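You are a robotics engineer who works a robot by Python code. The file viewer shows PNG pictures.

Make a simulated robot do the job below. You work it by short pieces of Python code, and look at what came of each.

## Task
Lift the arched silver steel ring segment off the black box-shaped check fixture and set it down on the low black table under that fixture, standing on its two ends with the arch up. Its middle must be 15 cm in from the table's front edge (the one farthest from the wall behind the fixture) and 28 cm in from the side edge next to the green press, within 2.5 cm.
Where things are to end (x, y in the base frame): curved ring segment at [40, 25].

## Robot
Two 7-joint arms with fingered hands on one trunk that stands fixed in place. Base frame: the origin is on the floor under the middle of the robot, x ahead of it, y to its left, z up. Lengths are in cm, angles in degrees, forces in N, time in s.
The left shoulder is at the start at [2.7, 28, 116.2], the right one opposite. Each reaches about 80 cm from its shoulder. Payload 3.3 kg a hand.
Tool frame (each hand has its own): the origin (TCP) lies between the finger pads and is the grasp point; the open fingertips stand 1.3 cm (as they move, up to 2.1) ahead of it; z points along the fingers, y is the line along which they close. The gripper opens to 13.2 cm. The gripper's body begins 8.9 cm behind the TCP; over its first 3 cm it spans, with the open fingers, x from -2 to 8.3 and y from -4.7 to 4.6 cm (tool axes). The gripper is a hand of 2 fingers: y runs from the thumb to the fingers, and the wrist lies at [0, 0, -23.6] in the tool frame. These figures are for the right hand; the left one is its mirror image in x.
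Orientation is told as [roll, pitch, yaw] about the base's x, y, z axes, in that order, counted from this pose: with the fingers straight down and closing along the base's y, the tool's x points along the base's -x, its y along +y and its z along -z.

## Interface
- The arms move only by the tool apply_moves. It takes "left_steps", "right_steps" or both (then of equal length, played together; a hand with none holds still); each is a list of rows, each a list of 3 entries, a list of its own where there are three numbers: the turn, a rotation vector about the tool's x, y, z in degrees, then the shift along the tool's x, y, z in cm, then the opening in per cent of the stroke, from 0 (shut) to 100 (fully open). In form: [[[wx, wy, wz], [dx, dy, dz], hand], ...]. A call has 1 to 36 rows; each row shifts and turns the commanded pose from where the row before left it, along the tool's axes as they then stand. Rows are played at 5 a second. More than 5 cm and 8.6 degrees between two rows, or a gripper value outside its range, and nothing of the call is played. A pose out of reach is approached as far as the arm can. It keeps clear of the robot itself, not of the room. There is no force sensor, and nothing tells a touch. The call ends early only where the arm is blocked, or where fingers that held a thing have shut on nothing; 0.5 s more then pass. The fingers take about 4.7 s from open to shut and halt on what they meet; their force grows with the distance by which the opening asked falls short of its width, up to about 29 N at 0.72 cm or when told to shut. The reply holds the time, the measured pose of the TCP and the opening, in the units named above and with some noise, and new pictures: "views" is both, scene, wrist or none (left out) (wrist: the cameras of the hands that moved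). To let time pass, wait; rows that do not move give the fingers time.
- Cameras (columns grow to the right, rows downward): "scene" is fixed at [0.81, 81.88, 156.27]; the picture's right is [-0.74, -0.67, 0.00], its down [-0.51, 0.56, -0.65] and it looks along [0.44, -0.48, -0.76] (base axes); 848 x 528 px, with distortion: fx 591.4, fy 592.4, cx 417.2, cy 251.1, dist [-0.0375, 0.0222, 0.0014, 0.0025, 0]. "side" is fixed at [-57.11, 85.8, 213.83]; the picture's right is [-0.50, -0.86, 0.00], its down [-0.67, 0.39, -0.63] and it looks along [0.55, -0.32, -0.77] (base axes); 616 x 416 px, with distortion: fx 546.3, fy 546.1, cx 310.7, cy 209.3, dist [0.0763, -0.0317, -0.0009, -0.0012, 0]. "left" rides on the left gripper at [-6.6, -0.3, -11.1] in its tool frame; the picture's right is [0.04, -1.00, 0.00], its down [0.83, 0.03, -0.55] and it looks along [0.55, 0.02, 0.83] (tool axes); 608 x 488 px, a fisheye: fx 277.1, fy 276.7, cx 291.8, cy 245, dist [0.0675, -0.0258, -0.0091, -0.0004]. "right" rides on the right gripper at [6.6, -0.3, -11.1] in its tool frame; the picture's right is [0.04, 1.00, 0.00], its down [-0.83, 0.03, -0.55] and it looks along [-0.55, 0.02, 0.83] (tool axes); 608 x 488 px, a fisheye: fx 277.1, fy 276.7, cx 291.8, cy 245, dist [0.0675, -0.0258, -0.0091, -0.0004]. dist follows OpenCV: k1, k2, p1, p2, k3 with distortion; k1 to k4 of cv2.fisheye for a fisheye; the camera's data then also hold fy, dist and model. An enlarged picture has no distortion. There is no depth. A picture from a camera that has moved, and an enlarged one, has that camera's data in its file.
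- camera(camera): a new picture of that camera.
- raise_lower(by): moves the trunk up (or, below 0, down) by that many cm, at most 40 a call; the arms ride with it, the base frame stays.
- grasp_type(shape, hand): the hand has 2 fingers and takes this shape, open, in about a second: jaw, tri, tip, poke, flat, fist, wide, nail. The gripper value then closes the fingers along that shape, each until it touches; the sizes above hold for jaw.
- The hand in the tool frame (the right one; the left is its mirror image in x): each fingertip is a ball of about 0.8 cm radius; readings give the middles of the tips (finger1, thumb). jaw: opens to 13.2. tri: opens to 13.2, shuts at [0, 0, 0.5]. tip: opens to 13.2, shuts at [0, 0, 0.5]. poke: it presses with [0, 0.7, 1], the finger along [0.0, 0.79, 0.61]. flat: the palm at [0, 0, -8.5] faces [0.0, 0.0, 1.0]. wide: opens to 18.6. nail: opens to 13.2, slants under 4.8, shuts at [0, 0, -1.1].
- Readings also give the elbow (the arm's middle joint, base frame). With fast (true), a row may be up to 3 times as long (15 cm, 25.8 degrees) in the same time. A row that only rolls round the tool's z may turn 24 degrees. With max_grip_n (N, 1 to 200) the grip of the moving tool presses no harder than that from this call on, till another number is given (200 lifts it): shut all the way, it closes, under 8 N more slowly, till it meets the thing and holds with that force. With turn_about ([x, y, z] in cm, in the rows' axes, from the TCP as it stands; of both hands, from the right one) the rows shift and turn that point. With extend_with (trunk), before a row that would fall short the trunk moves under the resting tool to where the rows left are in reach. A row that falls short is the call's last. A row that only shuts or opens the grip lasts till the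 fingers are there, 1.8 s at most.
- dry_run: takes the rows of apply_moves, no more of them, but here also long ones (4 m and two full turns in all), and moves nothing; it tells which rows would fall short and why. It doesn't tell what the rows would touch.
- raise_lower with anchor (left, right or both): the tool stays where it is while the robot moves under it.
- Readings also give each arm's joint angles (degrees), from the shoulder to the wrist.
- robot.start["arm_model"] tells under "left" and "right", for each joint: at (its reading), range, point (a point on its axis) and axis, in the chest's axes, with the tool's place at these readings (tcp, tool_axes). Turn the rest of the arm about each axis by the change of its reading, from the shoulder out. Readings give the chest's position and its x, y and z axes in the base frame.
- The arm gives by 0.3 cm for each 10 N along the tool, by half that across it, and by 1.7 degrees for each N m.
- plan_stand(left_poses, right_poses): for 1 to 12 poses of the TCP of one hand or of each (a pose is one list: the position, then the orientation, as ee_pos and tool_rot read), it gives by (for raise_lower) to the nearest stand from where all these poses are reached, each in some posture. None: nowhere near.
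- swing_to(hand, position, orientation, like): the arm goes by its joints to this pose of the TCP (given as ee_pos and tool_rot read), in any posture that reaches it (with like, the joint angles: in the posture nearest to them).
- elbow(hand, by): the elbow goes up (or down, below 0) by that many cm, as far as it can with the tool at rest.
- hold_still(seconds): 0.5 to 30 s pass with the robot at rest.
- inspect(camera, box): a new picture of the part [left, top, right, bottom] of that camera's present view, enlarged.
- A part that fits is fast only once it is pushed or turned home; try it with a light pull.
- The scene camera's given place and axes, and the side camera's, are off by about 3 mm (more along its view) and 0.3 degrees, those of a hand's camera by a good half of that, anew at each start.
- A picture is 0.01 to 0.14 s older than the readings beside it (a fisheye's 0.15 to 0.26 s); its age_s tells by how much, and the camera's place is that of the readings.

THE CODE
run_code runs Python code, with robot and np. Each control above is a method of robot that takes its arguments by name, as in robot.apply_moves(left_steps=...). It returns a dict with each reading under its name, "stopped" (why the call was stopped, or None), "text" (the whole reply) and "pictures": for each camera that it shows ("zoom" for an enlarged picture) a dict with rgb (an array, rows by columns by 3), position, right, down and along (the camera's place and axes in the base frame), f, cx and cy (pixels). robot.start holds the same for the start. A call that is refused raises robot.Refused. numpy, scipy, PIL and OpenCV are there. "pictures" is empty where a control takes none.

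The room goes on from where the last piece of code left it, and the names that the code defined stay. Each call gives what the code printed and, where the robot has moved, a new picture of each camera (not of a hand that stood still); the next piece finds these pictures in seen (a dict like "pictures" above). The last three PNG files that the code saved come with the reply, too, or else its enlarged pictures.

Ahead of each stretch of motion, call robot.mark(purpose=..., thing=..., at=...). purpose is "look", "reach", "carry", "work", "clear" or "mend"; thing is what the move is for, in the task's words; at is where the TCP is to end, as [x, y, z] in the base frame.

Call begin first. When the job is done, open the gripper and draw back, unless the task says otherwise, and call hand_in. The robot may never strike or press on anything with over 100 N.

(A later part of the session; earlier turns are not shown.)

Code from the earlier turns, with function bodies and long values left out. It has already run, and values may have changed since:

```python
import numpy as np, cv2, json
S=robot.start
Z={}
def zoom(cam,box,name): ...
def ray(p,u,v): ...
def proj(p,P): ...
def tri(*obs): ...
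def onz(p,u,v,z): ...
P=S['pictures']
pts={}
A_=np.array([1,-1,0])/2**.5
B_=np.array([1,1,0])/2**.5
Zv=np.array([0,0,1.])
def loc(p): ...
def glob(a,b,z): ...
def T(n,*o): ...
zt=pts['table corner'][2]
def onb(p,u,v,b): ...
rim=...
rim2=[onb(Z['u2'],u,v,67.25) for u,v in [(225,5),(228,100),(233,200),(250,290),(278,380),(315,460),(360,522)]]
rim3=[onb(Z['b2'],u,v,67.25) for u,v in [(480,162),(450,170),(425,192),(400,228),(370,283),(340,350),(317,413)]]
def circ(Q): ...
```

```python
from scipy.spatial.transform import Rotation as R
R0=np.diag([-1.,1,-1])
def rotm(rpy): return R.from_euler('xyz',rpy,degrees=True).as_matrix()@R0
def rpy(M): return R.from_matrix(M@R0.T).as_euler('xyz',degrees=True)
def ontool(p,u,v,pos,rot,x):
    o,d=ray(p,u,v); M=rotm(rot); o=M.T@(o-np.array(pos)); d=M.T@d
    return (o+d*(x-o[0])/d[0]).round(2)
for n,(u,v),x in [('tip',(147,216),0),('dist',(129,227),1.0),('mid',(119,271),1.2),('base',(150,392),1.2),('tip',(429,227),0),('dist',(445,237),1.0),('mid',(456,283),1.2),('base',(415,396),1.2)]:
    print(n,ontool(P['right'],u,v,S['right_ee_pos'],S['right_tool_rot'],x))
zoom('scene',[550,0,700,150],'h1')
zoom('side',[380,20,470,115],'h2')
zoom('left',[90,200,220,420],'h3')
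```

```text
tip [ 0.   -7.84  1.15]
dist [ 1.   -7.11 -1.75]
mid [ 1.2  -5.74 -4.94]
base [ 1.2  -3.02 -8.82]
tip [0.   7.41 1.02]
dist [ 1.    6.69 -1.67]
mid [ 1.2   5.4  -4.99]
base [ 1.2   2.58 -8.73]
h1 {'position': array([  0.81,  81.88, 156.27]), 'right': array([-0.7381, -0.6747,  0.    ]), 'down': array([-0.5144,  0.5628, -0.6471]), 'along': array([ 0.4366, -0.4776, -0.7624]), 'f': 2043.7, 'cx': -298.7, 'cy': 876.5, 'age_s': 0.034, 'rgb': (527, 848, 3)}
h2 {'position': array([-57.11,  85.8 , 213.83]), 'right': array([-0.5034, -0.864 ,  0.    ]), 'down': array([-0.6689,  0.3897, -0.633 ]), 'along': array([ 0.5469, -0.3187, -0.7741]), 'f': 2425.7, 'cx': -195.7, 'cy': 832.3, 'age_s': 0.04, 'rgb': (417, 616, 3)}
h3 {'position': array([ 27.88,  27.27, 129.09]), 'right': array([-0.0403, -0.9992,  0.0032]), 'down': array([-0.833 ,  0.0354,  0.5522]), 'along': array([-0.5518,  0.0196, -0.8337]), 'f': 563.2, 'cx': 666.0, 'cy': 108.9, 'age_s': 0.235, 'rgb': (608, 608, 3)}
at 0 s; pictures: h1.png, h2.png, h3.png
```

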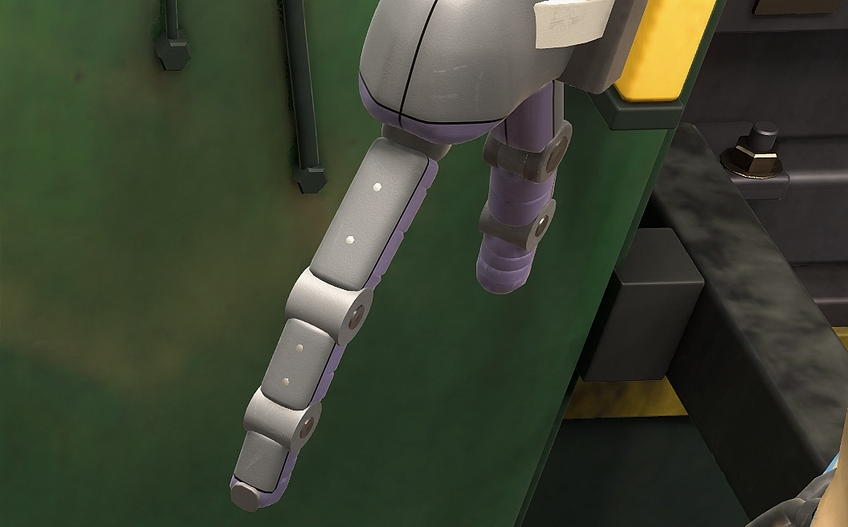

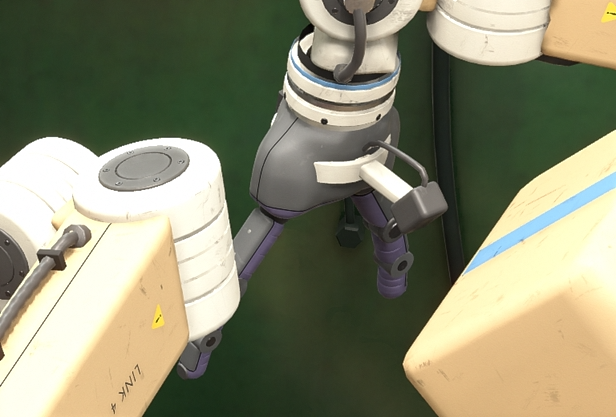

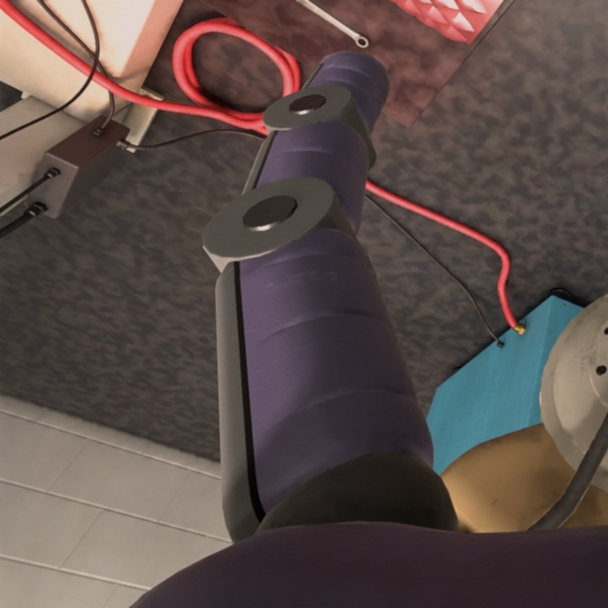

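```python
def frame(yaw,pitch=0,up=1):
    z=np.array([np.cos(np.radians(yaw))*np.cos(np.radians(pitch)),np.sin(np.radians(yaw))*np.cos(np.radians(pitch)),-np.sin(np.radians(pitch))])
    x=np.cross(Zv*up,z);x/=np.linalg.norm(x);y=np.cross(z,x)
    return np.c_[x,y,z]
for up in (1,-1):
  for yaw in (45,35,25):
    M=frame(yaw,0,up); o=list(rpy(M).round(1))
    g=list(glob(0,74.7,102).round(1))+o; p=list(glob(10.5,46.3,52).round(1))+o
    for nm,ps in (('pick',[g]),('place',[p]),('both',[g,p])):
        try:
            r=robot.plan_stand(left_poses=[[float(x) for x in q] for q in ps]); print(up,yaw,nm,o,r['text'])
        except Exception as e: print(e)
```

```text
1 45 pick [np.float64(90.0), np.float64(0.0), np.float64(-45.0)] by: 0.0
1 45 place [np.float64(90.0), np.float64(0.0), np.float64(-45.0)] by: None
1 45 both [np.float64(90.0), np.float64(0.0), np.float64(-45.0)] by: None
1 35 pick [np.float64(90.0), np.float64(-0.0), np.float64(-55.0)] by: 0.0
1 35 place [np.float64(90.0), np.float64(-0.0), np.float64(-55.0)] by: None
1 35 both [np.float64(90.0), np.float64(-0.0), np.float64(-55.0)] by: None
1 25 pick [np.float64(90.0), np.float64(0.0), np.float64(-65.0)] by: 0.0
1 25 place [np.float64(90.0), np.float64(0.0), np.float64(-65.0)] by: None
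1 25 both [np.float64(90.0), np.float64(0.0), np.float64(-65.0)] by: None
-1 45 pick [np.float64(-90.0), np.float64(0.0), np.float64(135.0)] by: 0.0
-1 45 place [np.float64(-90.0), np.float64(0.0), np.float64(135.0)] by: None
-1 45 both [np.float64(-90.0), np.float64(0.0), np.float64(135.0)] by: None
-1 35 pick [np.float64(-90.0), np.float64(0.0), np.float64(125.0)] by: 0.0
-1 35 place [np.float64(-90.0), np.float64(0.0), np.float64(125.0)] by: None
-1 35 both [np.float64(-90.0), np.float64(0.0), np.float64(125.0)] by: None
-1 25 pick [np.float64(-90.0), np.float64(0.0), np.float64(115.0)] by: 0.0
-1 25 place [np.float64(-90.0), np.float64(0.0), np.float64(115.0)] by: None
-1 25 both [np.float64(-90.0), np.float64(0.0), np.float64(115.0)] by: None
at 0 s; pictures: scene, side
```

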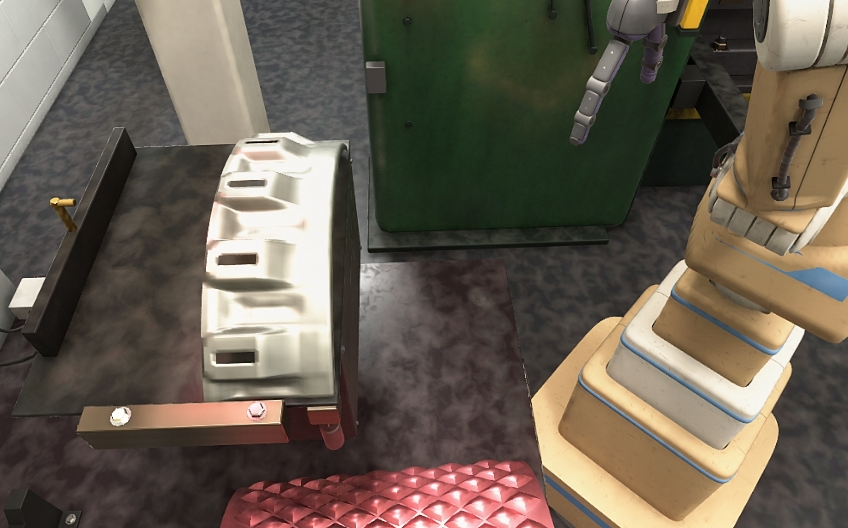

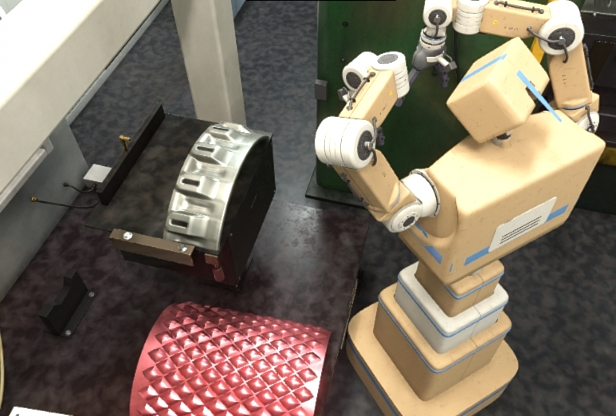

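```python
def pose(p,M): return [float(x) for x in list(np.round(p,2))+list(rpy(M).round(2))]
def ps(hand,poses):
    try: return robot.plan_stand(**{hand+'_poses':poses})['text'].replace('by: ','')
    except Exception as e: return str(e)
import time
t0=time.time()
for hand in ('right','left'):
  for up in (1,-1):
    for pitch in (0,15,30,60,89):
        M=frame(45,pitch,up)
        print(hand,up,pitch,'pick',ps(hand,[pose(glob(0,74.7,102),M)]),'place',ps(hand,[pose(glob(10.5,46.3,52),M)]),round(time.time()-t0))
```

```text
right 1 0 pick None place None 0
right 1 15 pick None place None 0
right 1 30 pick None place None 1
right 1 60 pick None place None 1
right 1 89 pick None place None 1
right -1 0 pick None place None 1
right -1 15 pick None place None 2
right -1 30 pick None place None 2
right -1 60 pick None place None 2
right -1 89 pick None place None 2
left 1 0 pick 0.0 place None 3
left 1 15 pick 0.0 place None 3
left 1 30 pick 0.0 place -20.0 3
left 1 60 pick 0.0 place -10.0 3
left 1 89 pick None place -20.0 4
left -1 0 pick 0.0 place None 4
left -1 15 pick 0.0 place None 4
left -1 30 pick 0.0 place -20.0 4
left -1 60 pick 0.0 place -10.0 4
left -1 89 pick None place -20.0 5
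at 0 s; pictures: scene, side
```

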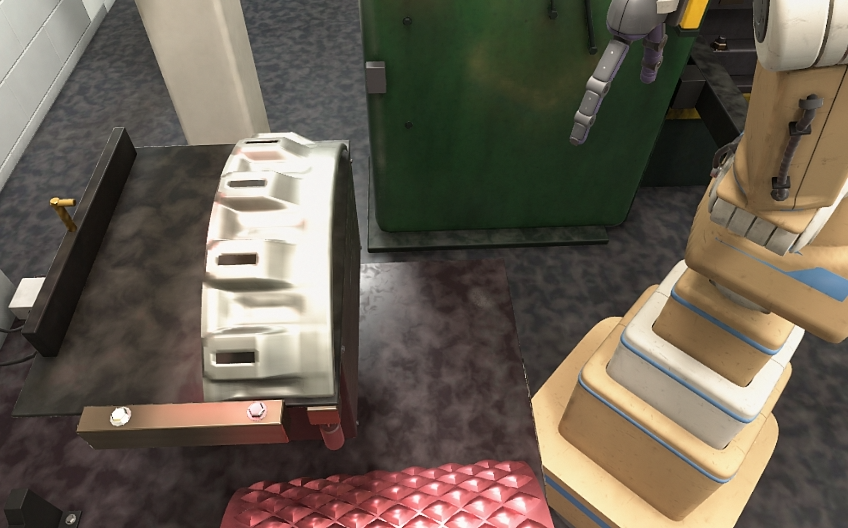

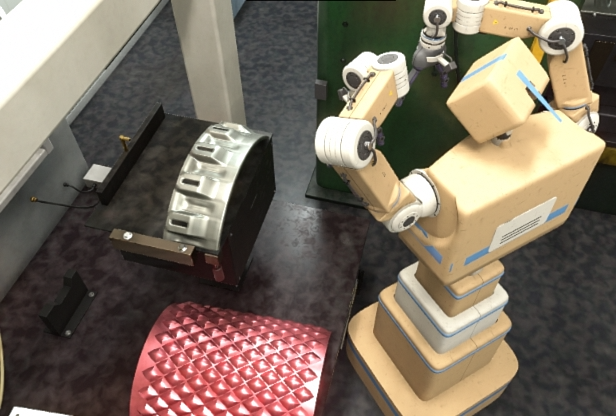

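```python
t0=time.time()
for z in (52,):
  print('z',z)
  for yaw in (-45,-30,-15,0,10,20,30,45,60,75,90):
    row=[ps('left',[pose(glob(10.5,46.3,z),frame(yaw,pitch,1))]) for pitch in (0,5,10,15,20,25,30,45)]
    print(yaw,row)
print('pick')
for yaw in (-15,0,15,30,45,60):
    print(yaw,[ps('left',[pose(glob(0,74.7,102),frame(yaw,pitch,1))]) for pitch in (0,15,30,45,60,70,75,80,85)])
print(time.time()-t0)
def rel(p0,M0,p1,M1,g):
    return [[float(x) for x in R.from_matrix(M0.T@M1).as_rotvec(degrees=True)],[float(x) for x in M0.T@(np.array(p1)-np.array(p0))],float(g)]
p0=np.array(S['left_ee_pos']);M0=rotm(S['left_tool_rot'])
r=robot.dry_run(left_steps=[rel(p0,M0,glob(0,62,102),frame(45),100),rel(glob(0,62,102),frame(45),glob(10.5,46.3,52),frame(45),100)])
print(r['text'])
```

```text
z 52
-45 ['-30.0', '-30.0', '-30.0', '-20.0', '-20.0', '-20.0', '-20.0', '-20.0']
-30 ['-30.0', '-20.0', '-20.0', '-20.0', '-20.0', '-20.0', '-20.0', '-10.0']
-15 ['-30.0', '-20.0', '-20.0', '-20.0', '-20.0', '-20.0', '-20.0', '-10.0']
0 ['-30.0', '-20.0', '-20.0', '-20.0', '-20.0', '-20.0', '-10.0', '-10.0']
10 ['-30.0', '-20.0', '-20.0', '-20.0', '-20.0', '-20.0', '-20.0', '-10.0']
20 ['None', 'None', '-30.0', '-20.0', '-20.0', '-20.0', '-20.0', '-10.0']
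30 ['None', 'None', 'None', '-30.0', '-20.0', '-20.0', '-20.0', '-10.0']
45 ['None', 'None', 'None', 'None', 'None', '-10.0', '-20.0', '-20.0']
60 ['None', 'None', 'None', 'None', 'None', 'None', 'None', '-20.0']
75 ['None', 'None', 'None', 'None', 'None', 'None', 'None', '-10.0']
90 ['None', 'None', 'None', 'None', 'None', 'None', 'None', 'None']
pick
-15 ['0.0', '0.0', '0.0', '0.0', '0.0', '0.0', '0.0', '10.0', 'None']
0 ['0.0', '0.0', '0.0', '0.0', '0.0', '0.0', '0.0', '0.0', 'None']
15 ['0.0', '0.0', '0.0', '0.0', '0.0', '0.0', '0.0', '0.0', 'None']
30 ['0.0', '0.0', '0.0', '0.0', '0.0', '0.0', '0.0', '0.0', 'None']
45 ['0.0', '0.0', '0.0', '0.0', '0.0', '0.0', '0.0', '0.0', 'None']
60 ['0.0', '0.0', '0.0', '0.0', '0.0', '0.0', '0.0', '0.0', 'None']
17.255581617355347
left hand would fall short: row 1, 2 (row 1: joint 2, 5 at its end (1 is at the shoulder); short by 31.3 cm and 96.0 degrees; no clear posture reaches the last pose from here; with extend_with the robot looks for a place from which the rows are in reach)
left fingertips at the last pose, as now bent (base frame): [[40.5, 25.5, 59.4], [40.5, 25.5, 44.5]]
at 0 s; pictures: scene, side
```

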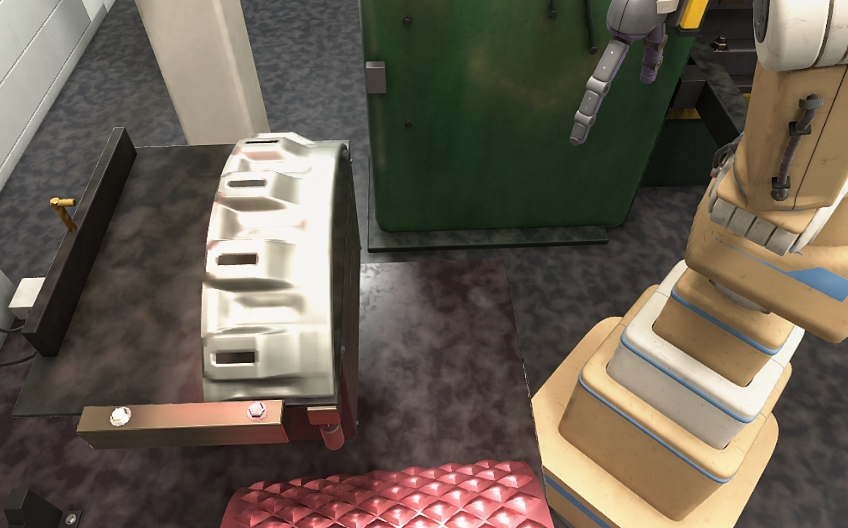

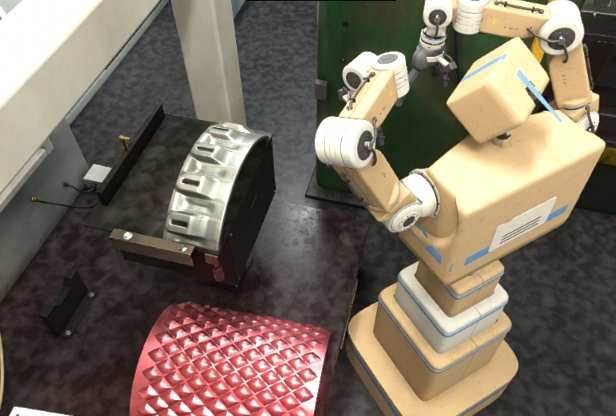

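```python
from scipy.optimize import least_squares
AM=S['arm_model']['left']
q0=np.array(AM['at']);lim=np.array(AM['range']);JP=np.array(AM['point']);JA=np.array(AM['axis']);JA/=np.linalg.norm(JA,axis=1)[:,None]
tcp0=np.array(AM['tcp']);TA=np.array(AM['tool_axes']).T
C0=np.array(S['chest position']);CA=np.array(S['chest axes']).T
def rod(a,t):
    K=np.array([[0,-a[2],a[1]],[a[2],0,-a[0]],[-a[1],a[0],0]]);return np.eye(3)+np.sin(t)*K+(1-np.cos(t))*K@K
def fk(q,dz=0,C=None,Ca=None):
    C=C0+[0,0,dz] if C is None else C; Ca=CA if Ca is None else Ca
    Rm=np.eye(3);t=np.zeros(3);js=[]
    for i in range(7):
        js.append(Rm@JP[i]+t)
        Ri=rod(JA[i],np.radians(q[i]-q0[i]));t=t+Rm@(JP[i]-Ri@JP[i]);Rm=Rm@Ri
    return C+Ca@(Rm@tcp0+t),Ca@Rm@TA,(Ca@np.array(js).T).T+C
print(fk(q0))
def ik(p,M,qi,dz=0,w=0.0,qref=None,C=None,Ca=None,mg=1):
    qref=qi if qref is None else qref
    def f(q):
        a,b,_=fk(q,dz,C,Ca);return np.r_[a-p,R.from_matrix(b.T@M).as_rotvec()*30,w*(q-qref)]
    s=least_squares(f,np.clip(qi,lim[:,0]+mg+.01,lim[:,1]-mg-.01),bounds=(lim[:,0]+mg,lim[:,1]-mg),max_nfev=60)
    return s.x,np.linalg.norm(s.fun[:6])
rng=np.random.default_rng(0)
np.set_printoptions(precision=1,suppress=True,linewidth=170)
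def sols(p,M,dz,n=12):
    out=[]
    for i in range(n):
        q,e=ik(p,M,rng.uniform(lim[:,0],lim[:,1]),dz)
        if e<0.1: out.append(q)
    return out
for nm,p,M,dz in [('pick',glob(0,74.7,102),frame(25),0),('place45',glob(10.5,46.3,52),frame(45),-30),('place25',glob(10.5,46.3,52),frame(25),-22),('place10',glob(10.5,46.3,52),frame(10),-25)]:
    print(nm)
    for q in sols(p,M,dz): j=fk(q,dz)[2]; print('  ',q,'elbow',j[3],'wrist',j[5])
zoom('right',[385,55,445,135],'r1')
zoom('left',[195,65,285,145],'r2')
zoom('scene',[440,440,560,520],'r3')
```

```text
(array([ 20.995267,  27.241997, 118.194084]), array([[-1.00000748e+00, -6.21960000e-04,  3.10156000e-03],
       [-6.60680000e-04,  9.99999160e-01, -2.10284000e-03],
       [-3.10051000e-03, -2.07720000e-03, -1.00000658e+00]]), array([[  2.743244,  21.370004, 116.342408],
       [  2.743617,  27.980019, 116.342486],
       [  2.846026,  32.780986, 123.636532],
       [  4.641196,  41.98846 , 141.958486],
       [ 14.674124,  24.81108 , 144.021434],
       [ 20.926585,  27.287507, 141.822977],
       [ 20.941654,  27.27925 , 136.328614]]))
pick
   [ 44.3  71.9 -77.4 110.9  58.9 -49.5  51.3] elbow [ 11.1  54.8 108.1] wrist [ 31.4  42.8 102. ]
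   [ 89.2 -14.1 136.8 108.8 -75.3 -59.6 -56.1] elbow [ 31.3  22.8 112.9] wrist [ 31.4  42.8 102. ]
   [ 24.9 -10.7  48.  113.5 -22.2 -37.7 -11. ] elbow [15.8 24.7 90.4] wrist [ 31.4  42.8 102. ]
   [ 16.9  -1.2  35.3 113.8 -11.2 -36.4  -2.9] elbow [12.5 29.  88.8] wrist [ 31.4  42.8 102. ]
   [ 39.5  71.3 -71.1 111.   57.6 -48.9  50.1] elbow [ 10.7  54.7 107.5] wrist [ 31.4  42.8 102. ]
   [  90.    68.8 -136.6  109.5   70.4  -56.2   62. ] elbow [ 15.   54.4 113.9] wrist [ 31.4  42.8 102. ]
place45
   [ -0.7 -21.5 -32.3  72.5  80.5  20.6   4.3] elbow [ 3.9 15.9 59.7] wrist [23.5  8.6 52. ]
   [ -0.7 -21.5 -32.3  72.5  80.5  20.6   4.3] elbow [ 3.9 15.9 59.7] wrist [23.5  8.6 52. ]
place25
   [-13.5 -16.5 -13.3  74.5  39.   33.1   1.2] elbow [-2.  19.1 66.9] wrist [18.7 15.3 52. ]
   [-12.3 -14.1 -18.3  73.   45.8  31.1   5.6] elbow [-1.6 20.  66.5] wrist [18.7 15.3 52. ]
   [  0.9  -1.6 -54.4  58.7  81.7   7.   30. ] elbow [ 3.8 24.9 65.3] wrist [18.7 15.3 52. ]
place10
   [  3.1  20.2 -73.1  82.   81.6  -3.3  27.7] elbow [ 4.1 35.5 63.1] wrist [16.9 21.2 52. ]
   [  4.2  20.5 -75.1  81.5  83.   -4.5  28.3] elbow [ 4.5 35.6 63.1] wrist [16.9 21.2 52. ]
   [  3.3  20.3 -73.4  81.9  81.8  -3.5  27.8] elbow [ 4.2 35.5 63.1] wrist [16.9 21.2 52. ]
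   [-13.8  10.3 -39.4  89.3  52.6  13.9  13.8] elbow [-3.1 31.4 62.9] wrist [16.9 21.2 52. ]
   [ -7.8  15.4 -52.3  86.7  65.    8.   20. ] elbow [-0.4 33.6 62.8] wrist [16.9 21.2 52. ]
r1 {'position': array([ 21.8,   2.2, 132.2]), 'right': array([-0.,  1., -0.]), 'down': array([0.8, 0. , 0.6]), 'along': array([ 0.6,  0. , -0.8]), 'f': 1308.1, 'cx': -404.9, 'cy': 1170.0, 'age_s': 0.236, 'rgb': (608, 608, 3)}
r2 {'position': array([ 27.9,  27.3, 129.1]), 'right': array([-0., -1.,  0.]), 'down': array([-0.8,  0. ,  0.6]), 'along': array([-0.6,  0. , -0.8]), 'f': 1532.9, 'cx': 640.9, 'cy': 1182.4, 'age_s': 0.235, 'rgb': (608, 608, 3)}
r3 {'position': array([  0.8,  81.9, 156.3]), 'right': array([-0.7, -0.7,  0. ]), 'down': array([-0.5,  0.6, -0.6]), 'along': array([ 0.4, -0.5, -0.8]), 'f': 3856.2, 'cx': -116.7, 'cy': -1232.4, 'age_s': 0.034, 'rgb': (527, 848, 3)}
at 0 s; pictures: r1.png, r2.png, r3.png
```

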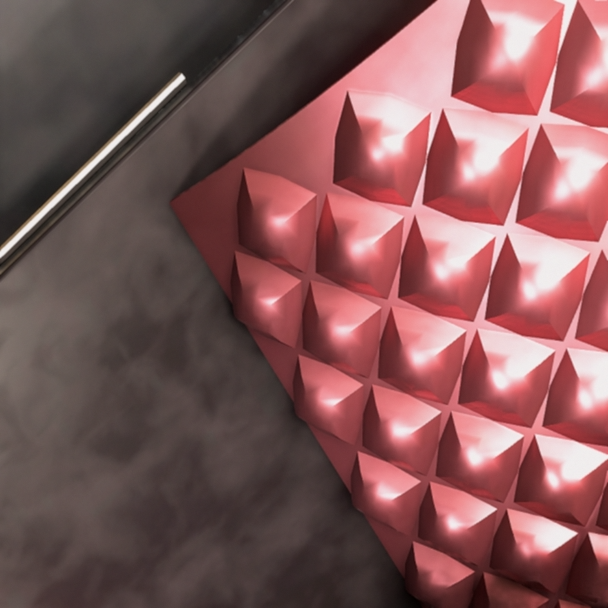

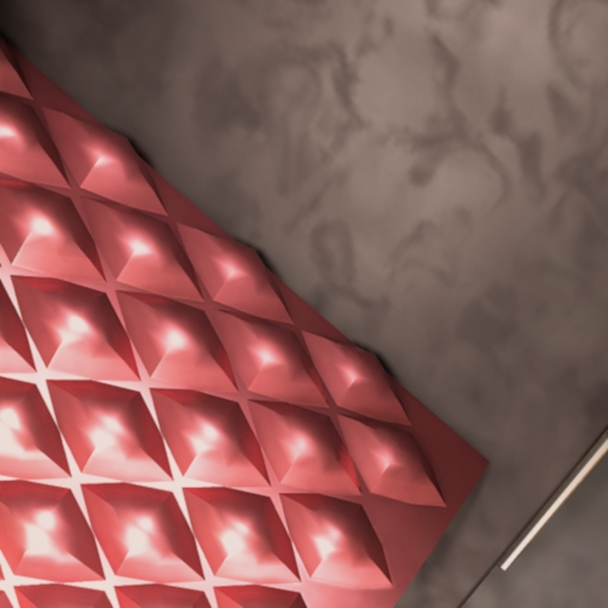

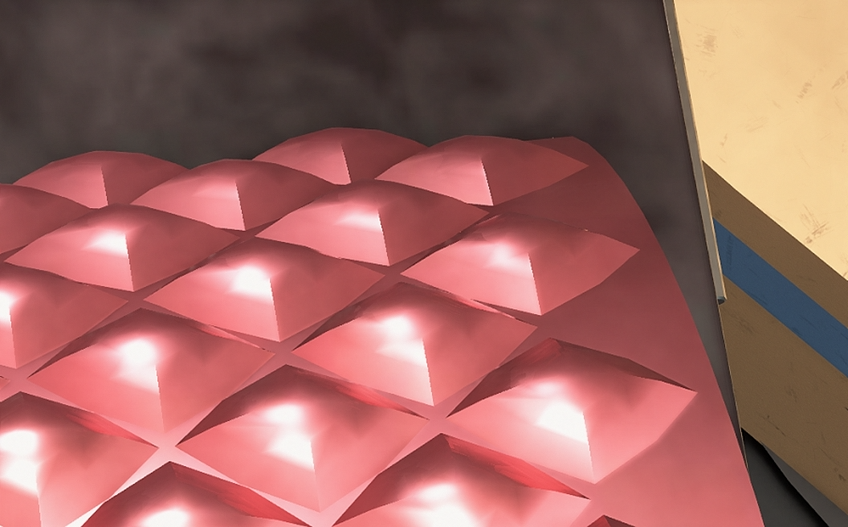

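```python
np.set_printoptions(precision=2)
T('red corner',(Z['r1'],170,203),(Z['r2'],489,462))
T('red stud',(Z['r1'],244,168),(Z['r2'],445,506))
T('red stud2',(Z['r1'],233,252),(Z['r2'],411,425))
T('strip end',(Z['r1'],183,75),(Z['r2'],504,569),(Z['r3'],722,299))
zr=pts['red corner'][2]
for o in [(Z['r1'],236,318),(Z['r1'],405,577),(Z['t3'],531,402),(Z['r2'],260,252),(Z['r2'],2,42)]: print(loc(onz(*o,zr)))
T('ramp top far',(Z['v2'],612,64),(Z['v3'],413,92))
T('ramp top near',(Z['v2'],585,211),(Z['v3'],373,157))
T('ramp foot near',(Z['v2'],790,283),(Z['v3'],463,212),(Z['v1'],468,133))
T('ramp foot far',(Z['v2'],790,117),(Z['v3'],500,133),(Z['v1'],292,208))
print('press base',loc(onz(P['scene'],368,250,2)),loc(onz(P['scene'],607,240,2)))
for a,b in ((11,45.3),(11,46.3),(12,45.3)):
  print(a,b)
  for yaw in (10,13,16,19,22,25):
    print('  ',yaw,[ps('left',[pose(glob(a,b,51),frame(yaw,pitch,1))]) for pitch in (-10,-5,0,3,6,10)])
```

```text
red corner (array([14.95, 35.83, 36.19]), [0.36, 0.36]) [-14.76  35.91  36.19]
red stud (array([13.53, 37.97, 40.57]), [0.36, 0.36]) [-17.28  36.42  40.57]
red stud2 (array([17.18, 39.7 , 37.66]), [0.39, 0.39]) [-15.92  40.22  37.66]
strip end (array([ 9.28, 35.04, 36.65]), [0.46, 0.57, 0.19]) [-18.22  31.34  36.65]
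[-14.57  43.93  36.19]
[-15.94  65.12  36.19]
[-16.61  83.83  36.19]
[-15.44  50.81  36.19]
[-16.7   65.07  36.19]
ramp top far (array([ 54.87,  51.46, 103.4 ]), [0.01, 0.01]) [  2.41  75.19 103.4 ]
ramp top near (array([ 51.22,  55.06, 103.83]), [0.08, 0.08]) [ -2.72  75.15 103.83]
ramp foot near (array([ 49.21,  51.73, 100.41]), [0.13, 0.12, 0.16]) [ -1.78  71.38 100.41]
ramp foot far (array([ 52.98,  48.14, 100.56]), [0.16, 0.08, 0.13]) [  3.42  71.5  100.56]
press base [74.73 69.44  2.  ] [ 75.62 -13.65   2.  ]
11 45.3
   10 ['None', 'None', '-30.0', '-30.0', '-20.0', '-20.0']
   13 ['None', 'None', 'None', 'None', 'None', '-20.0']
   16 ['None', 'None', 'None', 'None', 'None', 'None']
   19 ['None', 'None', 'None', 'None', 'None', 'None']
   22 ['None', 'None', 'None', 'None', 'None', 'None']
   25 ['None', 'None', 'None', 'None', 'None', 'None']
11 46.3
   10 ['None', '-20.0', '-30.0', '-30.0', '-20.0', '-20.0']
   13 ['None', 'None', '-30.0', '-30.0', '-20.0', '-20.0']
   16 ['None', 'None', 'None', 'None', 'None', '-20.0']
   19 ['None', 'None', 'None', 'None', 'None', '-20.0']
   22 ['None', 'None', 'None', 'None', 'None', '-20.0']
   25 ['None', 'None', 'None', 'None', 'None', 'None']
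12 45.3
   10 ['None', 'None', '-30.0', '-30.0', '-20.0', '-20.0']
   13 ['None', 'None', 'None', 'None', 'None', '-20.0']
   16 ['None', 'None', 'None', 'None', 'None', '-20.0']
   19 ['None', 'None', 'None', 'None', 'None', '-20.0']
   22 ['None', 'None', 'None', 'None', 'None', '-20.0']
   25 ['None', 'None', 'None', 'None', 'None', 'None']
at 0 s; pictures: scene, side
```

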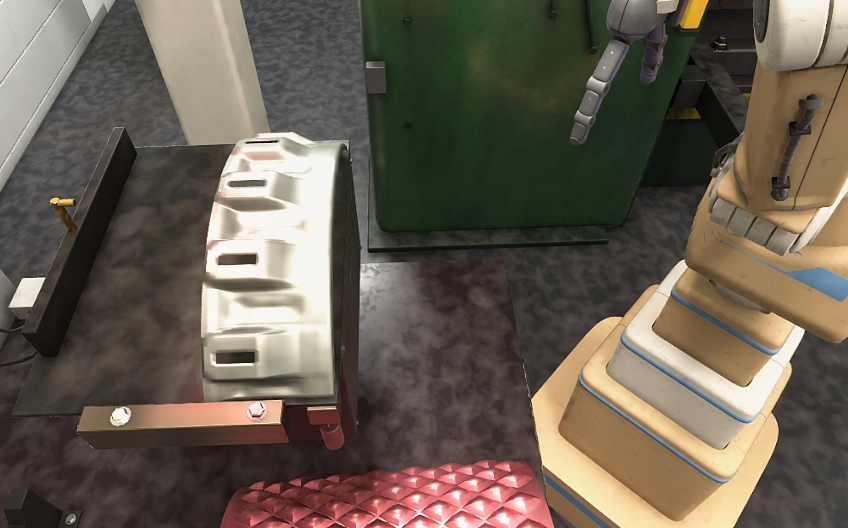

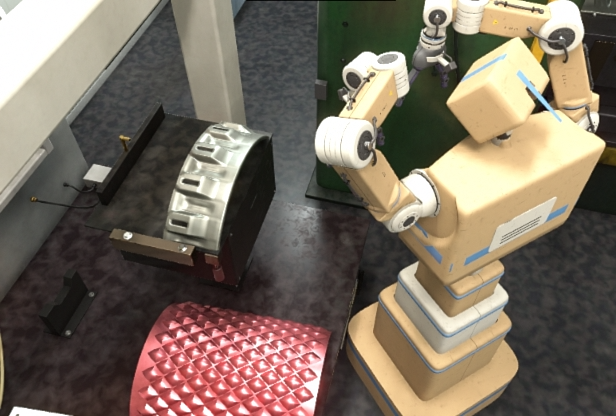

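```python
for z in (146,136,116,96,86,76,66):
    lo,hi=60,130;last=None
    for i in range(7):
        m=(lo+hi)/2;r=ps('left',[pose([m,28,z],frame(0))])
        if r!='None': lo=m;last=r
        else: hi=m
    print(z,round(lo,1),last)
for x in (5,20,35):
  out=[]
  for z in range(50,-12,-4): out.append((z,ps('left',[pose([x,36,z],frame(0,89))])))
  print(x,out)
for dz in (-20,-25):
  for q in sols(glob(10.5,46.3,52),frame(-30),dz,20): j=fk(q,dz)[2]; print(dz,'  ',q,'elbow',j[3],'wrist',j[5])
```

```text
146 78.6 30.0
136 79.1 20.0
116 79.7 0.0
96 83.0 -30.0
86 85.2 -40.0
76 86.2 -40.0
66 85.7 -40.0
5 [(50, '0.0'), (46, '-10.0'), (42, '-10.0'), (38, '-10.0'), (34, '-20.0'), (30, '-20.0'), (26, '-30.0'), (22, '-30.0'), (18, '-30.0'), (14, '-40.0'), (10, '-40.0'), (6, 'None'), (2, 'None'), (-2, 'None'), (-6, 'None'), (-10, 'None')]
20 [(50, '-10.0'), (46, '-10.0'), (42, '-10.0'), (38, '-20.0'), (34, '-20.0'), (30, '-20.0'), (26, '-30.0'), (22, '-30.0'), (18, '-40.0'), (14, '-40.0'), (10, '-40.0'), (6, '-40.0'), (2, '-40.0'), (-2, 'None'), (-6, 'None'), (-10, 'None')]
35 [(50, '-20.0'), (46, '-20.0'), (42, '-20.0'), (38, '-30.0'), (34, '-30.0'), (30, '-30.0'), (26, '-40.0'), (22, '-40.0'), (18, '-40.0'), (14, '-40.0'), (10, '-40.0'), (6, '-40.0'), (2, 'None'), (-2, 'None'), (-6, 'None'), (-10, 'None')]
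-20    [  2.5   36.89 -60.07  68.16  41.66  34.35  48.19] elbow [ 4.37 43.49 71.59] wrist [19.7  37.13 52.  ]
-20    [  22.97   33.84 -111.71   51.21   79.53    9.85   77.15] elbow [10.93 42.   72.  ] wrist [19.7  37.13 52.  ]
-20    [-10.97  22.97 -10.39  72.4  -16.89  38.96   9.21] elbow [-0.61 38.87 69.39] wrist [19.7  37.13 52.  ]
-20    [  7.69  37.54 -72.27  64.91  52.53  30.45  55.95] elbow [ 6.05 43.57 71.81] wrist [19.7  37.13 52.  ]
-20    [ -8.89  13.35  10.74  67.09 -45.67  33.09 -10.4 ] elbow [ 0.14 35.21 68.11] wrist [19.7  37.13 52.  ]
-20    [-10.31  17.03   2.58  69.74 -34.85  36.11  -2.86] elbow [-0.43 36.63 68.57] wrist [19.7  37.13 52.  ]
-20    [-10.89  19.92  -3.67  71.27 -26.22  37.77   2.99] elbow [-0.63 37.73 68.96] wrist [19.7  37.13 52.  ]
-20    [ -7.08  31.81 -33.76  72.68  13.59  39.24  29.22] elbow [ 1.03 41.98 70.71] wrist [19.7  37.13 52.  ]
-20    [-10.39  26.18 -17.89  73.07  -6.64  39.64  15.95] elbow [-0.32 40.04 69.86] wrist [19.7  37.13 52.  ]
-20    [ -7.25  10.5   17.47  64.43 -53.95  29.84 -16.38] elbow [ 0.82 34.12 67.8 ] wrist [19.7  37.13 52.  ]
-25    [ -9.02  41.21 -39.43  88.49  22.3   28.41  34.66] elbow [ 0.47 45.8  68.25] wrist [19.7  37.13 52.  ]
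-25    [-17.07  19.42   2.88  87.94 -28.13  27.5    7.45] elbow [-3.55 37.79 64.51] wrist [19.7  37.13 52.  ]
-25    [-15.8   31.95 -18.03  89.41  -0.98  29.9   22.11] elbow [-2.39 42.64 66.55] wrist [19.7  37.13 52.  ]
-25    [ -3.5   44.64 -51.64  87.33  33.3   26.47  40.63] elbow [ 2.35 46.85 68.99] wrist [19.7  37.13 52.  ]
-25    [168.91 140.7  145.84  88.87  17.05  29.04  31.82] elbow [-0.31 45.19 67.88] wrist [19.7  37.13 52.  ]
-25    [-17.33  23.02  -2.77  88.63 -20.56  28.64  11.55] elbow [-3.48 39.24 65.06] wrist [19.7  37.13 52.  ]
-25    [ 17.54  48.12 -90.91  81.97  61.47  16.51  55.99] elbow [ 8.47 47.76 70.56] wrist [19.7  37.13 52.  ]
-25    [-13.61  36.21 -26.7   89.26   9.1   29.66  27.53] elbow [-1.35 44.15 67.3 ] wrist [19.7  37.13 52.  ]
-25    [ -8.58  41.55 -40.48  88.4   23.31  28.27  35.21] elbow [ 0.63 45.91 68.32] wrist [19.7  37.13 52.  ]
-25    [-15.54  12.96  12.98  86.15 -41.49  24.43   0.17] elbow [-3.14 35.13 63.59] wrist [19.7  37.13 52.  ]
-25    [ -7.38  42.43 -43.29  88.16  25.94  27.87  36.63] elbow [ 1.06 46.19 68.5 ] wrist [19.7  37.13 52.  ]
-25    [168.86 140.75 145.96  88.88  16.92  29.05  31.75] elbow [-0.33 45.18 67.87] wrist [19.7  37.13 52.  ]
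-25    [  6.73  47.69 -71.29  84.92  48.42  22.19  48.89] elbow [ 5.42 47.7  69.9 ] wrist [19.7  37.13 52.  ]
-25    [-15.11  11.77  14.9   85.74 -43.95  23.69  -1.18] elbow [-2.99 34.63 63.43] wrist [19.7  37.13 52.  ]
at 0 s; pictures: scene, side
```

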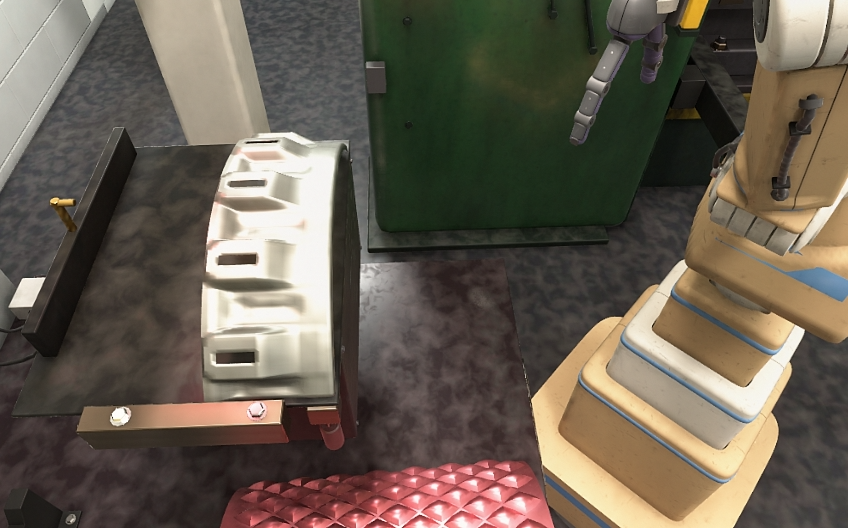

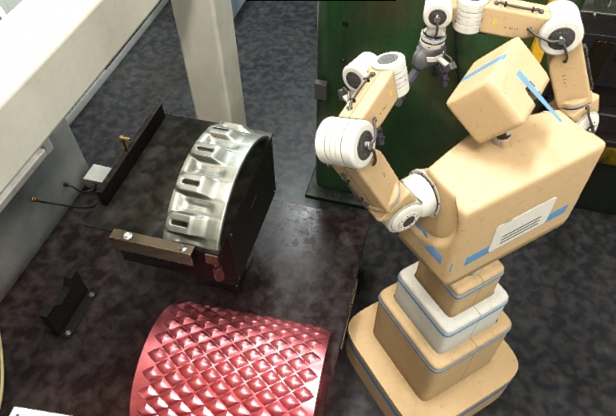

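```python
np.set_printoptions(precision=1)
YAW=13;MG=frame(YAW);PG=glob(0.15,73.0,101.0)
def segd(p,a,b):
    t=np.clip((p-a)@(b-a)/((b-a)@(b-a)),0,1);return np.linalg.norm(p-a-t*(b-a))
def boxd(p,lo,hi):
    l=np.array([p@A_,p@B_,p[2]]);return np.linalg.norm(np.maximum(0,np.maximum(lo-l,l-hi)))
FIX=(np.array([-29,66.5,58]),np.array([26.5,110,103.5]))
HP=np.array([[0,8.3,1],[0,-8.3,1],[-8.3,0,-10],[0,0,-8.5]])
def swing(qa,qb,dz=0,show=False):
    pa=fk(qa,dz)[0];pb=fk(qb,dz)[0];dev=0;cl=99;low=999
    for s in np.linspace(0,1,21):
        p,M,j=fk(qa+(qb-qa)*s,dz);dev=max(dev,segd(p,pa,pb));low=min(low,p[2])
        c=min(boxd(p+M@h,*FIX) for h in HP);cl=min(cl,c)
        if show: print(round(s,2),p,'z',(M[:,2]*10),'elbow',j[3],'wrist',j[5],round(c,1))
    return round(dev,1),round(cl,1),round(low,1)
pre=PG-MG[:,2]*13
print(pre,loc(pre))
cands=[]
for q2 in (10,25,40,55,70,85,100):
    q,e=ik(pre,MG,np.array([10,q2,0,125,0,-40,10.]),0,w=np.array([0,.05,0,0,0,0,0]));cands.append(q)
    print(q,round(e,2),fk(q)[2][3],swing(q0,q))
swing(q0,cands[3],show=True)
```

```text
[ 39.1  48.6 101. ] [ -6.7  62.  101. ]
[-20.3  10.   45.3 138.  -28.8 -23.9  37.8] 0.0 [-6.2 35.  89.4] (np.float64(12.5), np.float64(0.8), np.float64(101.0))
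[-32.7  25.   31.8 138.   -3.1 -23.9  37.8] 0.0 [-9.9 41.6 93.8] (np.float64(14.5), np.float64(1.8), np.float64(101.0))
[-41.6  40.   21.4 138.   19.4 -23.9  37.9] 0.0 [-10.3  47.5  98.8] (np.float64(16.6), np.float64(2.4), np.float64(101.0))
[-48.3  55.   12.3 138.   40.5 -23.9  37.9] 0.0 [ -8.   52.2 103.9] (np.float64(18.5), np.float64(3.0), np.float64(101.0))
[-52.4  70.    2.4 138.   60.8 -24.   37.9] 0.0 [ -3.6  55.4 108.3] (np.float64(20.1), np.float64(3.3), np.float64(101.0))
[-38.8  85.  -24.8 138.   81.2 -24.   38. ] 0.0 [  2.3  56.9 111.8] (np.float64(20.3), np.float64(3.3), np.float64(101.0))
[-33.   86.9 -31.9 137.9  83.  -24.1  38.8] 0.16 [  2.9  57.  112.4] (np.float64(19.9), np.float64(3.2), np.float64(101.0))
0.0 [ 21.   27.2 118.2] z [  0.  -0. -10.] elbow [  4.6  42.  142. ] wrist [ 20.9  27.3 141.8] 29.8
0.05 [ 23.3  27.3 116.7] z [  0.2  -0.8 -10. ] elbow [  5.8  44.  140.6] wrist [ 22.7  29.1 140.3] 27.8
0.1 [ 25.4  27.  115.2] z [ 0.4 -1.6 -9.9] elbow [  6.8  46.  139. ] wrist [ 24.3  30.8 138.5] 26.3
0.15 [ 27.3  26.3 113.7] z [ 0.7 -2.6 -9.6] elbow [  7.6  47.8 137.3] wrist [ 25.7  32.4 136.5] 25.4
0.2 [ 29.1  25.4 112.4] z [ 0.9 -3.6 -9.3] elbow [  8.3  49.5 135.4] wrist [ 26.9  33.8 134.4] 25.1
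0.25 [ 30.8  24.3 111.3] z [ 1.2 -4.6 -8.8] elbow [  8.7  51.1 133.3] wrist [ 27.9  35.2 132.1] 23.6
0.3 [ 32.3  23.2 110.5] z [ 1.6 -5.6 -8.1] elbow [  9.   52.5 131.1] wrist [ 28.6  36.4 129.7] 21.5
0.35 [ 33.8  22.1 110. ] z [ 2.  -6.5 -7.3] elbow [  9.1  53.7 128.8] wrist [ 29.   37.4 127.3] 19.7
0.4 [ 35.2  21.2 109.9] z [ 2.5 -7.3 -6.4] elbow [  8.9  54.7 126.5] wrist [ 29.2  38.4 124.9] 18.3
0.45 [ 36.6  20.6 110. ] z [ 3.1 -7.9 -5.3] elbow [  8.5  55.6 124.1] wrist [ 29.2  39.3 122.5] 17.3
0.5 [ 38.   20.5 110.4] z [ 3.8 -8.3 -4.1] elbow [  7.9  56.3 121.7] wrist [ 29.   40.1 120.1] 16.8
0.55 [ 39.4  20.9 110.8] z [ 4.6 -8.4 -2.9] elbow [  7.1  56.8 119.4] wrist [ 28.5  40.7 117.7] 16.8
0.6 [ 40.8  22.  111.3] z [ 5.5 -8.2 -1.8] elbow [  6.   57.  117.1] wrist [ 27.8  41.3 115.5] 17.2
0.65 [ 42.   23.7 111.6] z [ 6.4 -7.7 -0.7] elbow [  4.8  57.1 114.8] wrist [ 27.   41.8 113.3] 15.1
0.7 [ 43.1  26.1 111.6] z [ 7.3 -6.9  0.2] elbow [  3.3  57.  112.8] wrist [ 25.9  42.3 111.2] 12.0
0.75 [ 43.9  29.  111.2] z [ 8.1 -5.7  0.9] elbow [  1.7  56.7 110.8] wrist [ 24.7  42.6 109.2] 8.7
0.8 [ 44.3  32.6 110.3] z [ 8.9 -4.4  1.3] elbow [ -0.   56.2 109. ] wrist [ 23.2  42.9 107.3] 5.6
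0.85 [ 44.1  36.5 108.9] z [ 9.5 -2.8  1.4] elbow [ -1.9  55.5 107.4] wrist [ 21.7  43.1 105.5] 3.7
0.9 [ 43.2  40.6 106.8] z [ 9.9 -1.1  1.2] elbow [ -3.9  54.5 106. ] wrist [ 19.9  43.3 103.9] 3.0
0.95 [ 41.6  44.7 104.1] z [10.   0.6  0.7] elbow [ -5.9  53.5 104.8] wrist [ 18.1  43.3 102.4] 3.0
1.0 [ 39.1  48.6 101. ] z [ 9.7  2.2 -0. ] elbow [ -8.   52.2 103.9] wrist [ 16.   43.3 101. ] 3.7
at 0 s; pictures: none, as the robot has not moved
```

```python
PI=glob(7,54,103);MI=frame(-17)
print(PI)
for q2 in (25,35,45,55):
    q,e=ik(PI,MI,np.array([-10,q2,20,125,0,0,10.]),0,w=np.array([0,.05,0,0,0,0,0]))
    print(q,round(e,2),fk(q)[2][3],swing(q0,q))
    if q2==35: qI=q
swing(q0,qI,show=True)
q=qI
for p,M in [(glob(0.15,63,101),frame(8)),(PG,MG),(PG+[0,0,5],MG),(glob(7,63,106),MG),(glob(12,55,105),MG),(glob(12,52,95),MG),(glob(11.5,50,80),frame(10))]:
    q,e=ik(p,M,q,0,w=0.002);print(loc(p),q,round(e,2),fk(q)[2][3],ps('left',[pose(p,M)]))
print(ps('left',[pose(PI,MI)]))
```

```text
[ 43.1  33.2 103. ]
[-14.4  25.   32.1 138.2 -39.8 -15.9  51.6] 0.0 [-2.2 41.7 91. ] (np.float64(3.0), np.float64(8.4), np.float64(103.0))
[-20.7  35.   25.1 138.2 -24.5 -15.9  51.6] 0.0 [-3.8 45.7 94. ] (np.float64(4.6), np.float64(9.3), np.float64(103.0))
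[-25.9  45.   18.8 138.2 -10.1 -15.9  51.6] 0.0 [-4.2 49.2 97.5] (np.float64(6.3), np.float64(10.3), np.float64(103.0))
[-30.3  55.   12.8 138.2   3.9 -15.9  51.6] 0.0 [ -3.6  52.2 101.2] (np.float64(8.1), np.float64(11.0), np.float64(103.0))
0.0 [ 21.   27.2 118.2] z [  0.  -0. -10.] elbow [  4.6  42.  142. ] wrist [ 20.9  27.3 141.8] 29.8
0.05 [ 22.8  28.  117.3] z [  0.4  -0.8 -10. ] elbow [  5.1  44.5 140.4] wrist [ 21.9  29.7 140.8] 28.2
0.1 [ 24.5  28.5 116.3] z [ 0.8 -1.5 -9.9] elbow [  5.6  46.8 138.6] wrist [ 22.7  32.1 139.5] 26.9
0.15 [ 26.2  28.8 115.2] z [ 1.2 -2.3 -9.7] elbow [  5.9  48.9 136.6] wrist [ 23.5  34.3 138. ] 25.9
0.2 [ 27.8  29.  114.1] z [ 1.6 -3.1 -9.4] elbow [  6.2  50.8 134.3] wrist [ 24.2  36.3 136.3] 25.3
0.25 [ 29.4  28.9 113.1] z [ 2.  -3.9 -9. ] elbow [  6.3  52.5 131.9] wrist [ 24.7  38.1 134.4] 23.8
0.3 [ 30.9  28.8 112.1] z [ 2.4 -4.6 -8.5] elbow [  6.4  53.9 129.4] wrist [ 25.2  39.7 132.3] 21.4
0.35 [ 32.3  28.6 111.2] z [ 2.9 -5.3 -8. ] elbow [  6.3  55.1 126.7] wrist [ 25.5  41.1 130.1] 19.2
0.4 [ 33.6  28.3 110.4] z [ 3.4 -5.9 -7.3] elbow [  6.1  56.1 123.9] wrist [ 25.7  42.3 127.7] 17.3
0.45 [ 34.9  28.  109.8] z [ 3.9 -6.4 -6.6] elbow [  5.7  56.7 121. ] wrist [ 25.8  43.2 125.4] 16.0
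0.5 [ 36.2  27.8 109.2] z [ 4.4 -6.8 -5.8] elbow [  5.3  57.1 118.1] wrist [ 25.8  43.9 123. ] 15.4
0.55 [ 37.3  27.6 108.7] z [ 5.  -7.1 -5. ] elbow [  4.7  57.1 115.3] wrist [ 25.6  44.4 120.5] 15.5
0.6 [ 38.4  27.6 108.3] z [ 5.5 -7.2 -4.2] elbow [  4.1  56.9 112.4] wrist [ 25.4  44.7 118.2] 13.5
0.65 [ 39.4  27.7 108. ] z [ 6.1 -7.2 -3.3] elbow [  3.3  56.4 109.6] wrist [ 25.   44.7 115.8] 11.7
0.7 [ 40.4  28.1 107.6] z [ 6.7 -7.  -2.5] elbow [  2.4  55.7 106.9] wrist [ 24.5  44.5 113.6] 10.3
0.75 [ 41.2  28.5 107.2] z [ 7.3 -6.6 -1.8] elbow [  1.5  54.6 104.3] wrist [ 24.   44.2 111.5] 9.5
0.8 [ 41.9  29.2 106.7] z [ 7.8 -6.1 -1.2] elbow [  0.5  53.3 101.8] wrist [ 23.4  43.6 109.5] 9.3
0.85 [ 42.5  30.1 106.1] z [ 8.4 -5.5 -0.7] elbow [-0.6 51.7 99.6] wrist [ 22.7  43.  107.6] 9.6
0.9 [ 42.9  31.  105.2] z [ 8.8 -4.7 -0.3] elbow [-1.6 49.9 97.5] wrist [ 22.   42.1 105.9] 10.2
0.95 [ 43.1  32.1 104.2] z [ 9.2 -3.8 -0.1] elbow [-2.7 47.9 95.6] wrist [ 21.3  41.2 104.4] 11.0
1.0 [ 43.1  33.2 103. ] z [ 9.6 -2.9 -0. ] elbow [-3.8 45.7 94. ] wrist [ 20.5  40.1 103. ] 12.0
[  0.1  63.  101. ] [-16.8  21.8  25.4 133.4 -11.6 -28.4  33.2] 0.0 [-3.4 39.9 90.3] 0.0
[  0.1  73.  101. ] [ -0.9  27.4  22.8 114.1 -11.1 -27.   31.9] 0.0 [ 4.  42.3 90.9] 0.0
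[  0.1  73.  106. ] [  2.6  32.9  24.6 118.8 -17.  -35.3  40.2] 0.0 [ 5.6 44.8 92.5] 0.0
[  7.  63. 106.] [  4.8   5.7  12.3 135.2   0.5 -49.1   4.5] 0.0 [ 6.9 31.5 87.6] 0.0
[ 12.  55. 105.] [ -0.7 -22.   -2.7 140.   18.2 -41.  -34.9] 0.0 [ 4.3 16.9 89.3] 0.0
[12. 52. 95.] [-17.3 -17.   -5.1 128.8  12.2 -16.  -21.5] 0.0 [-3.8 19.2 89.2] 0.0
[11.5 50.  80. ] [-19.9 -11.   -0.8  99.2   6.6  14.1  -8.9] 0.0 [-5.3 22.4 88.8] 0.0
0.0
at 0 s; pictures: scene, side
```

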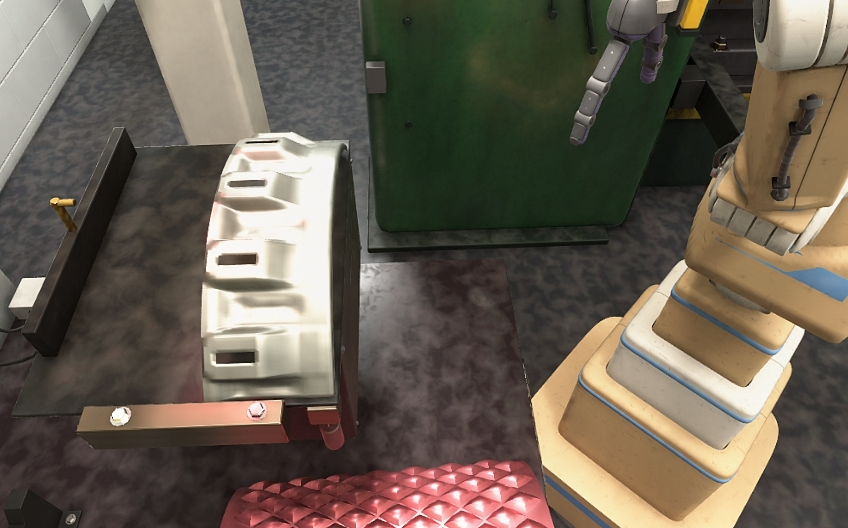

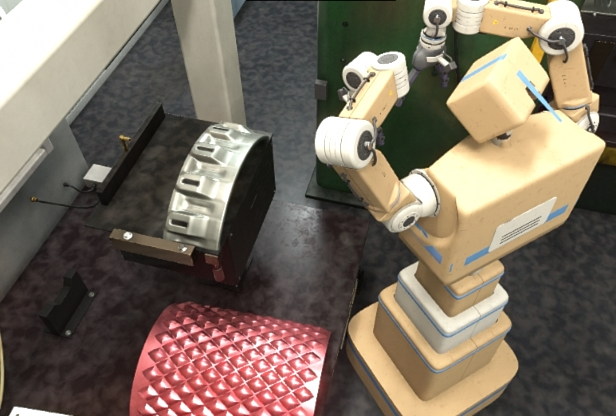

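```python
qI,e=ik(PI,MI,np.array([-23,40,22,138,-17,-16,51.]),0,w=np.array([0,.05,0,0,0,0,0]))
robot.mark(purpose='reach',thing='arched silver steel ring segment',at=[float(x) for x in PG.round(1)])
pp=pose(PI,MI)
r=robot.swing_to(hand='left',position=pp[:3],orientation=pp[3:],like=[float(x) for x in qI])
print(r['text']);last=r
```

```text
time: 3.7
left_ee_pos: [43.09, 33.1, 103.02]
left_tool_rot: [90.0, 0.0, -106.8]
left_gripper_width: 13.2
left_shape: jaw
left_fingertips: [[-0.03, 7.38, 0.47], [-0.05, -7.49, 0.52]]
left_joint angles: [-29.4, 53.0, 13.6, 139.3, 1.7, -17.0, 51.1]
left_elbow: [-3.86, 51.8, 100.53]
right_ee_pos: [28.4, 2.47, 120.95]
right_tool_rot: [0.0, 0.0, 0.1]
right_gripper_width: 13.19
right_shape: jaw
right_fingertips: [[0.01, 7.44, 0.55], [-0.02, -7.36, 0.43]]
right_joint angles: [169.2, -15.0, -131.0, 71.8, -3.1, 88.5, 137.6]
right_elbow: [10.6, -18.55, 142.7]
trunk travel left (down, up): [-44.4, 31.7]
chest position: [0.95, 0.29, 116.22]
chest axes: [[0.9993, -0.0001, -0.0372], [0.0, 1.0, -0.0022], [0.0372, 0.0022, 0.9993]]
at 4 s; pictures: scene, left, side
```

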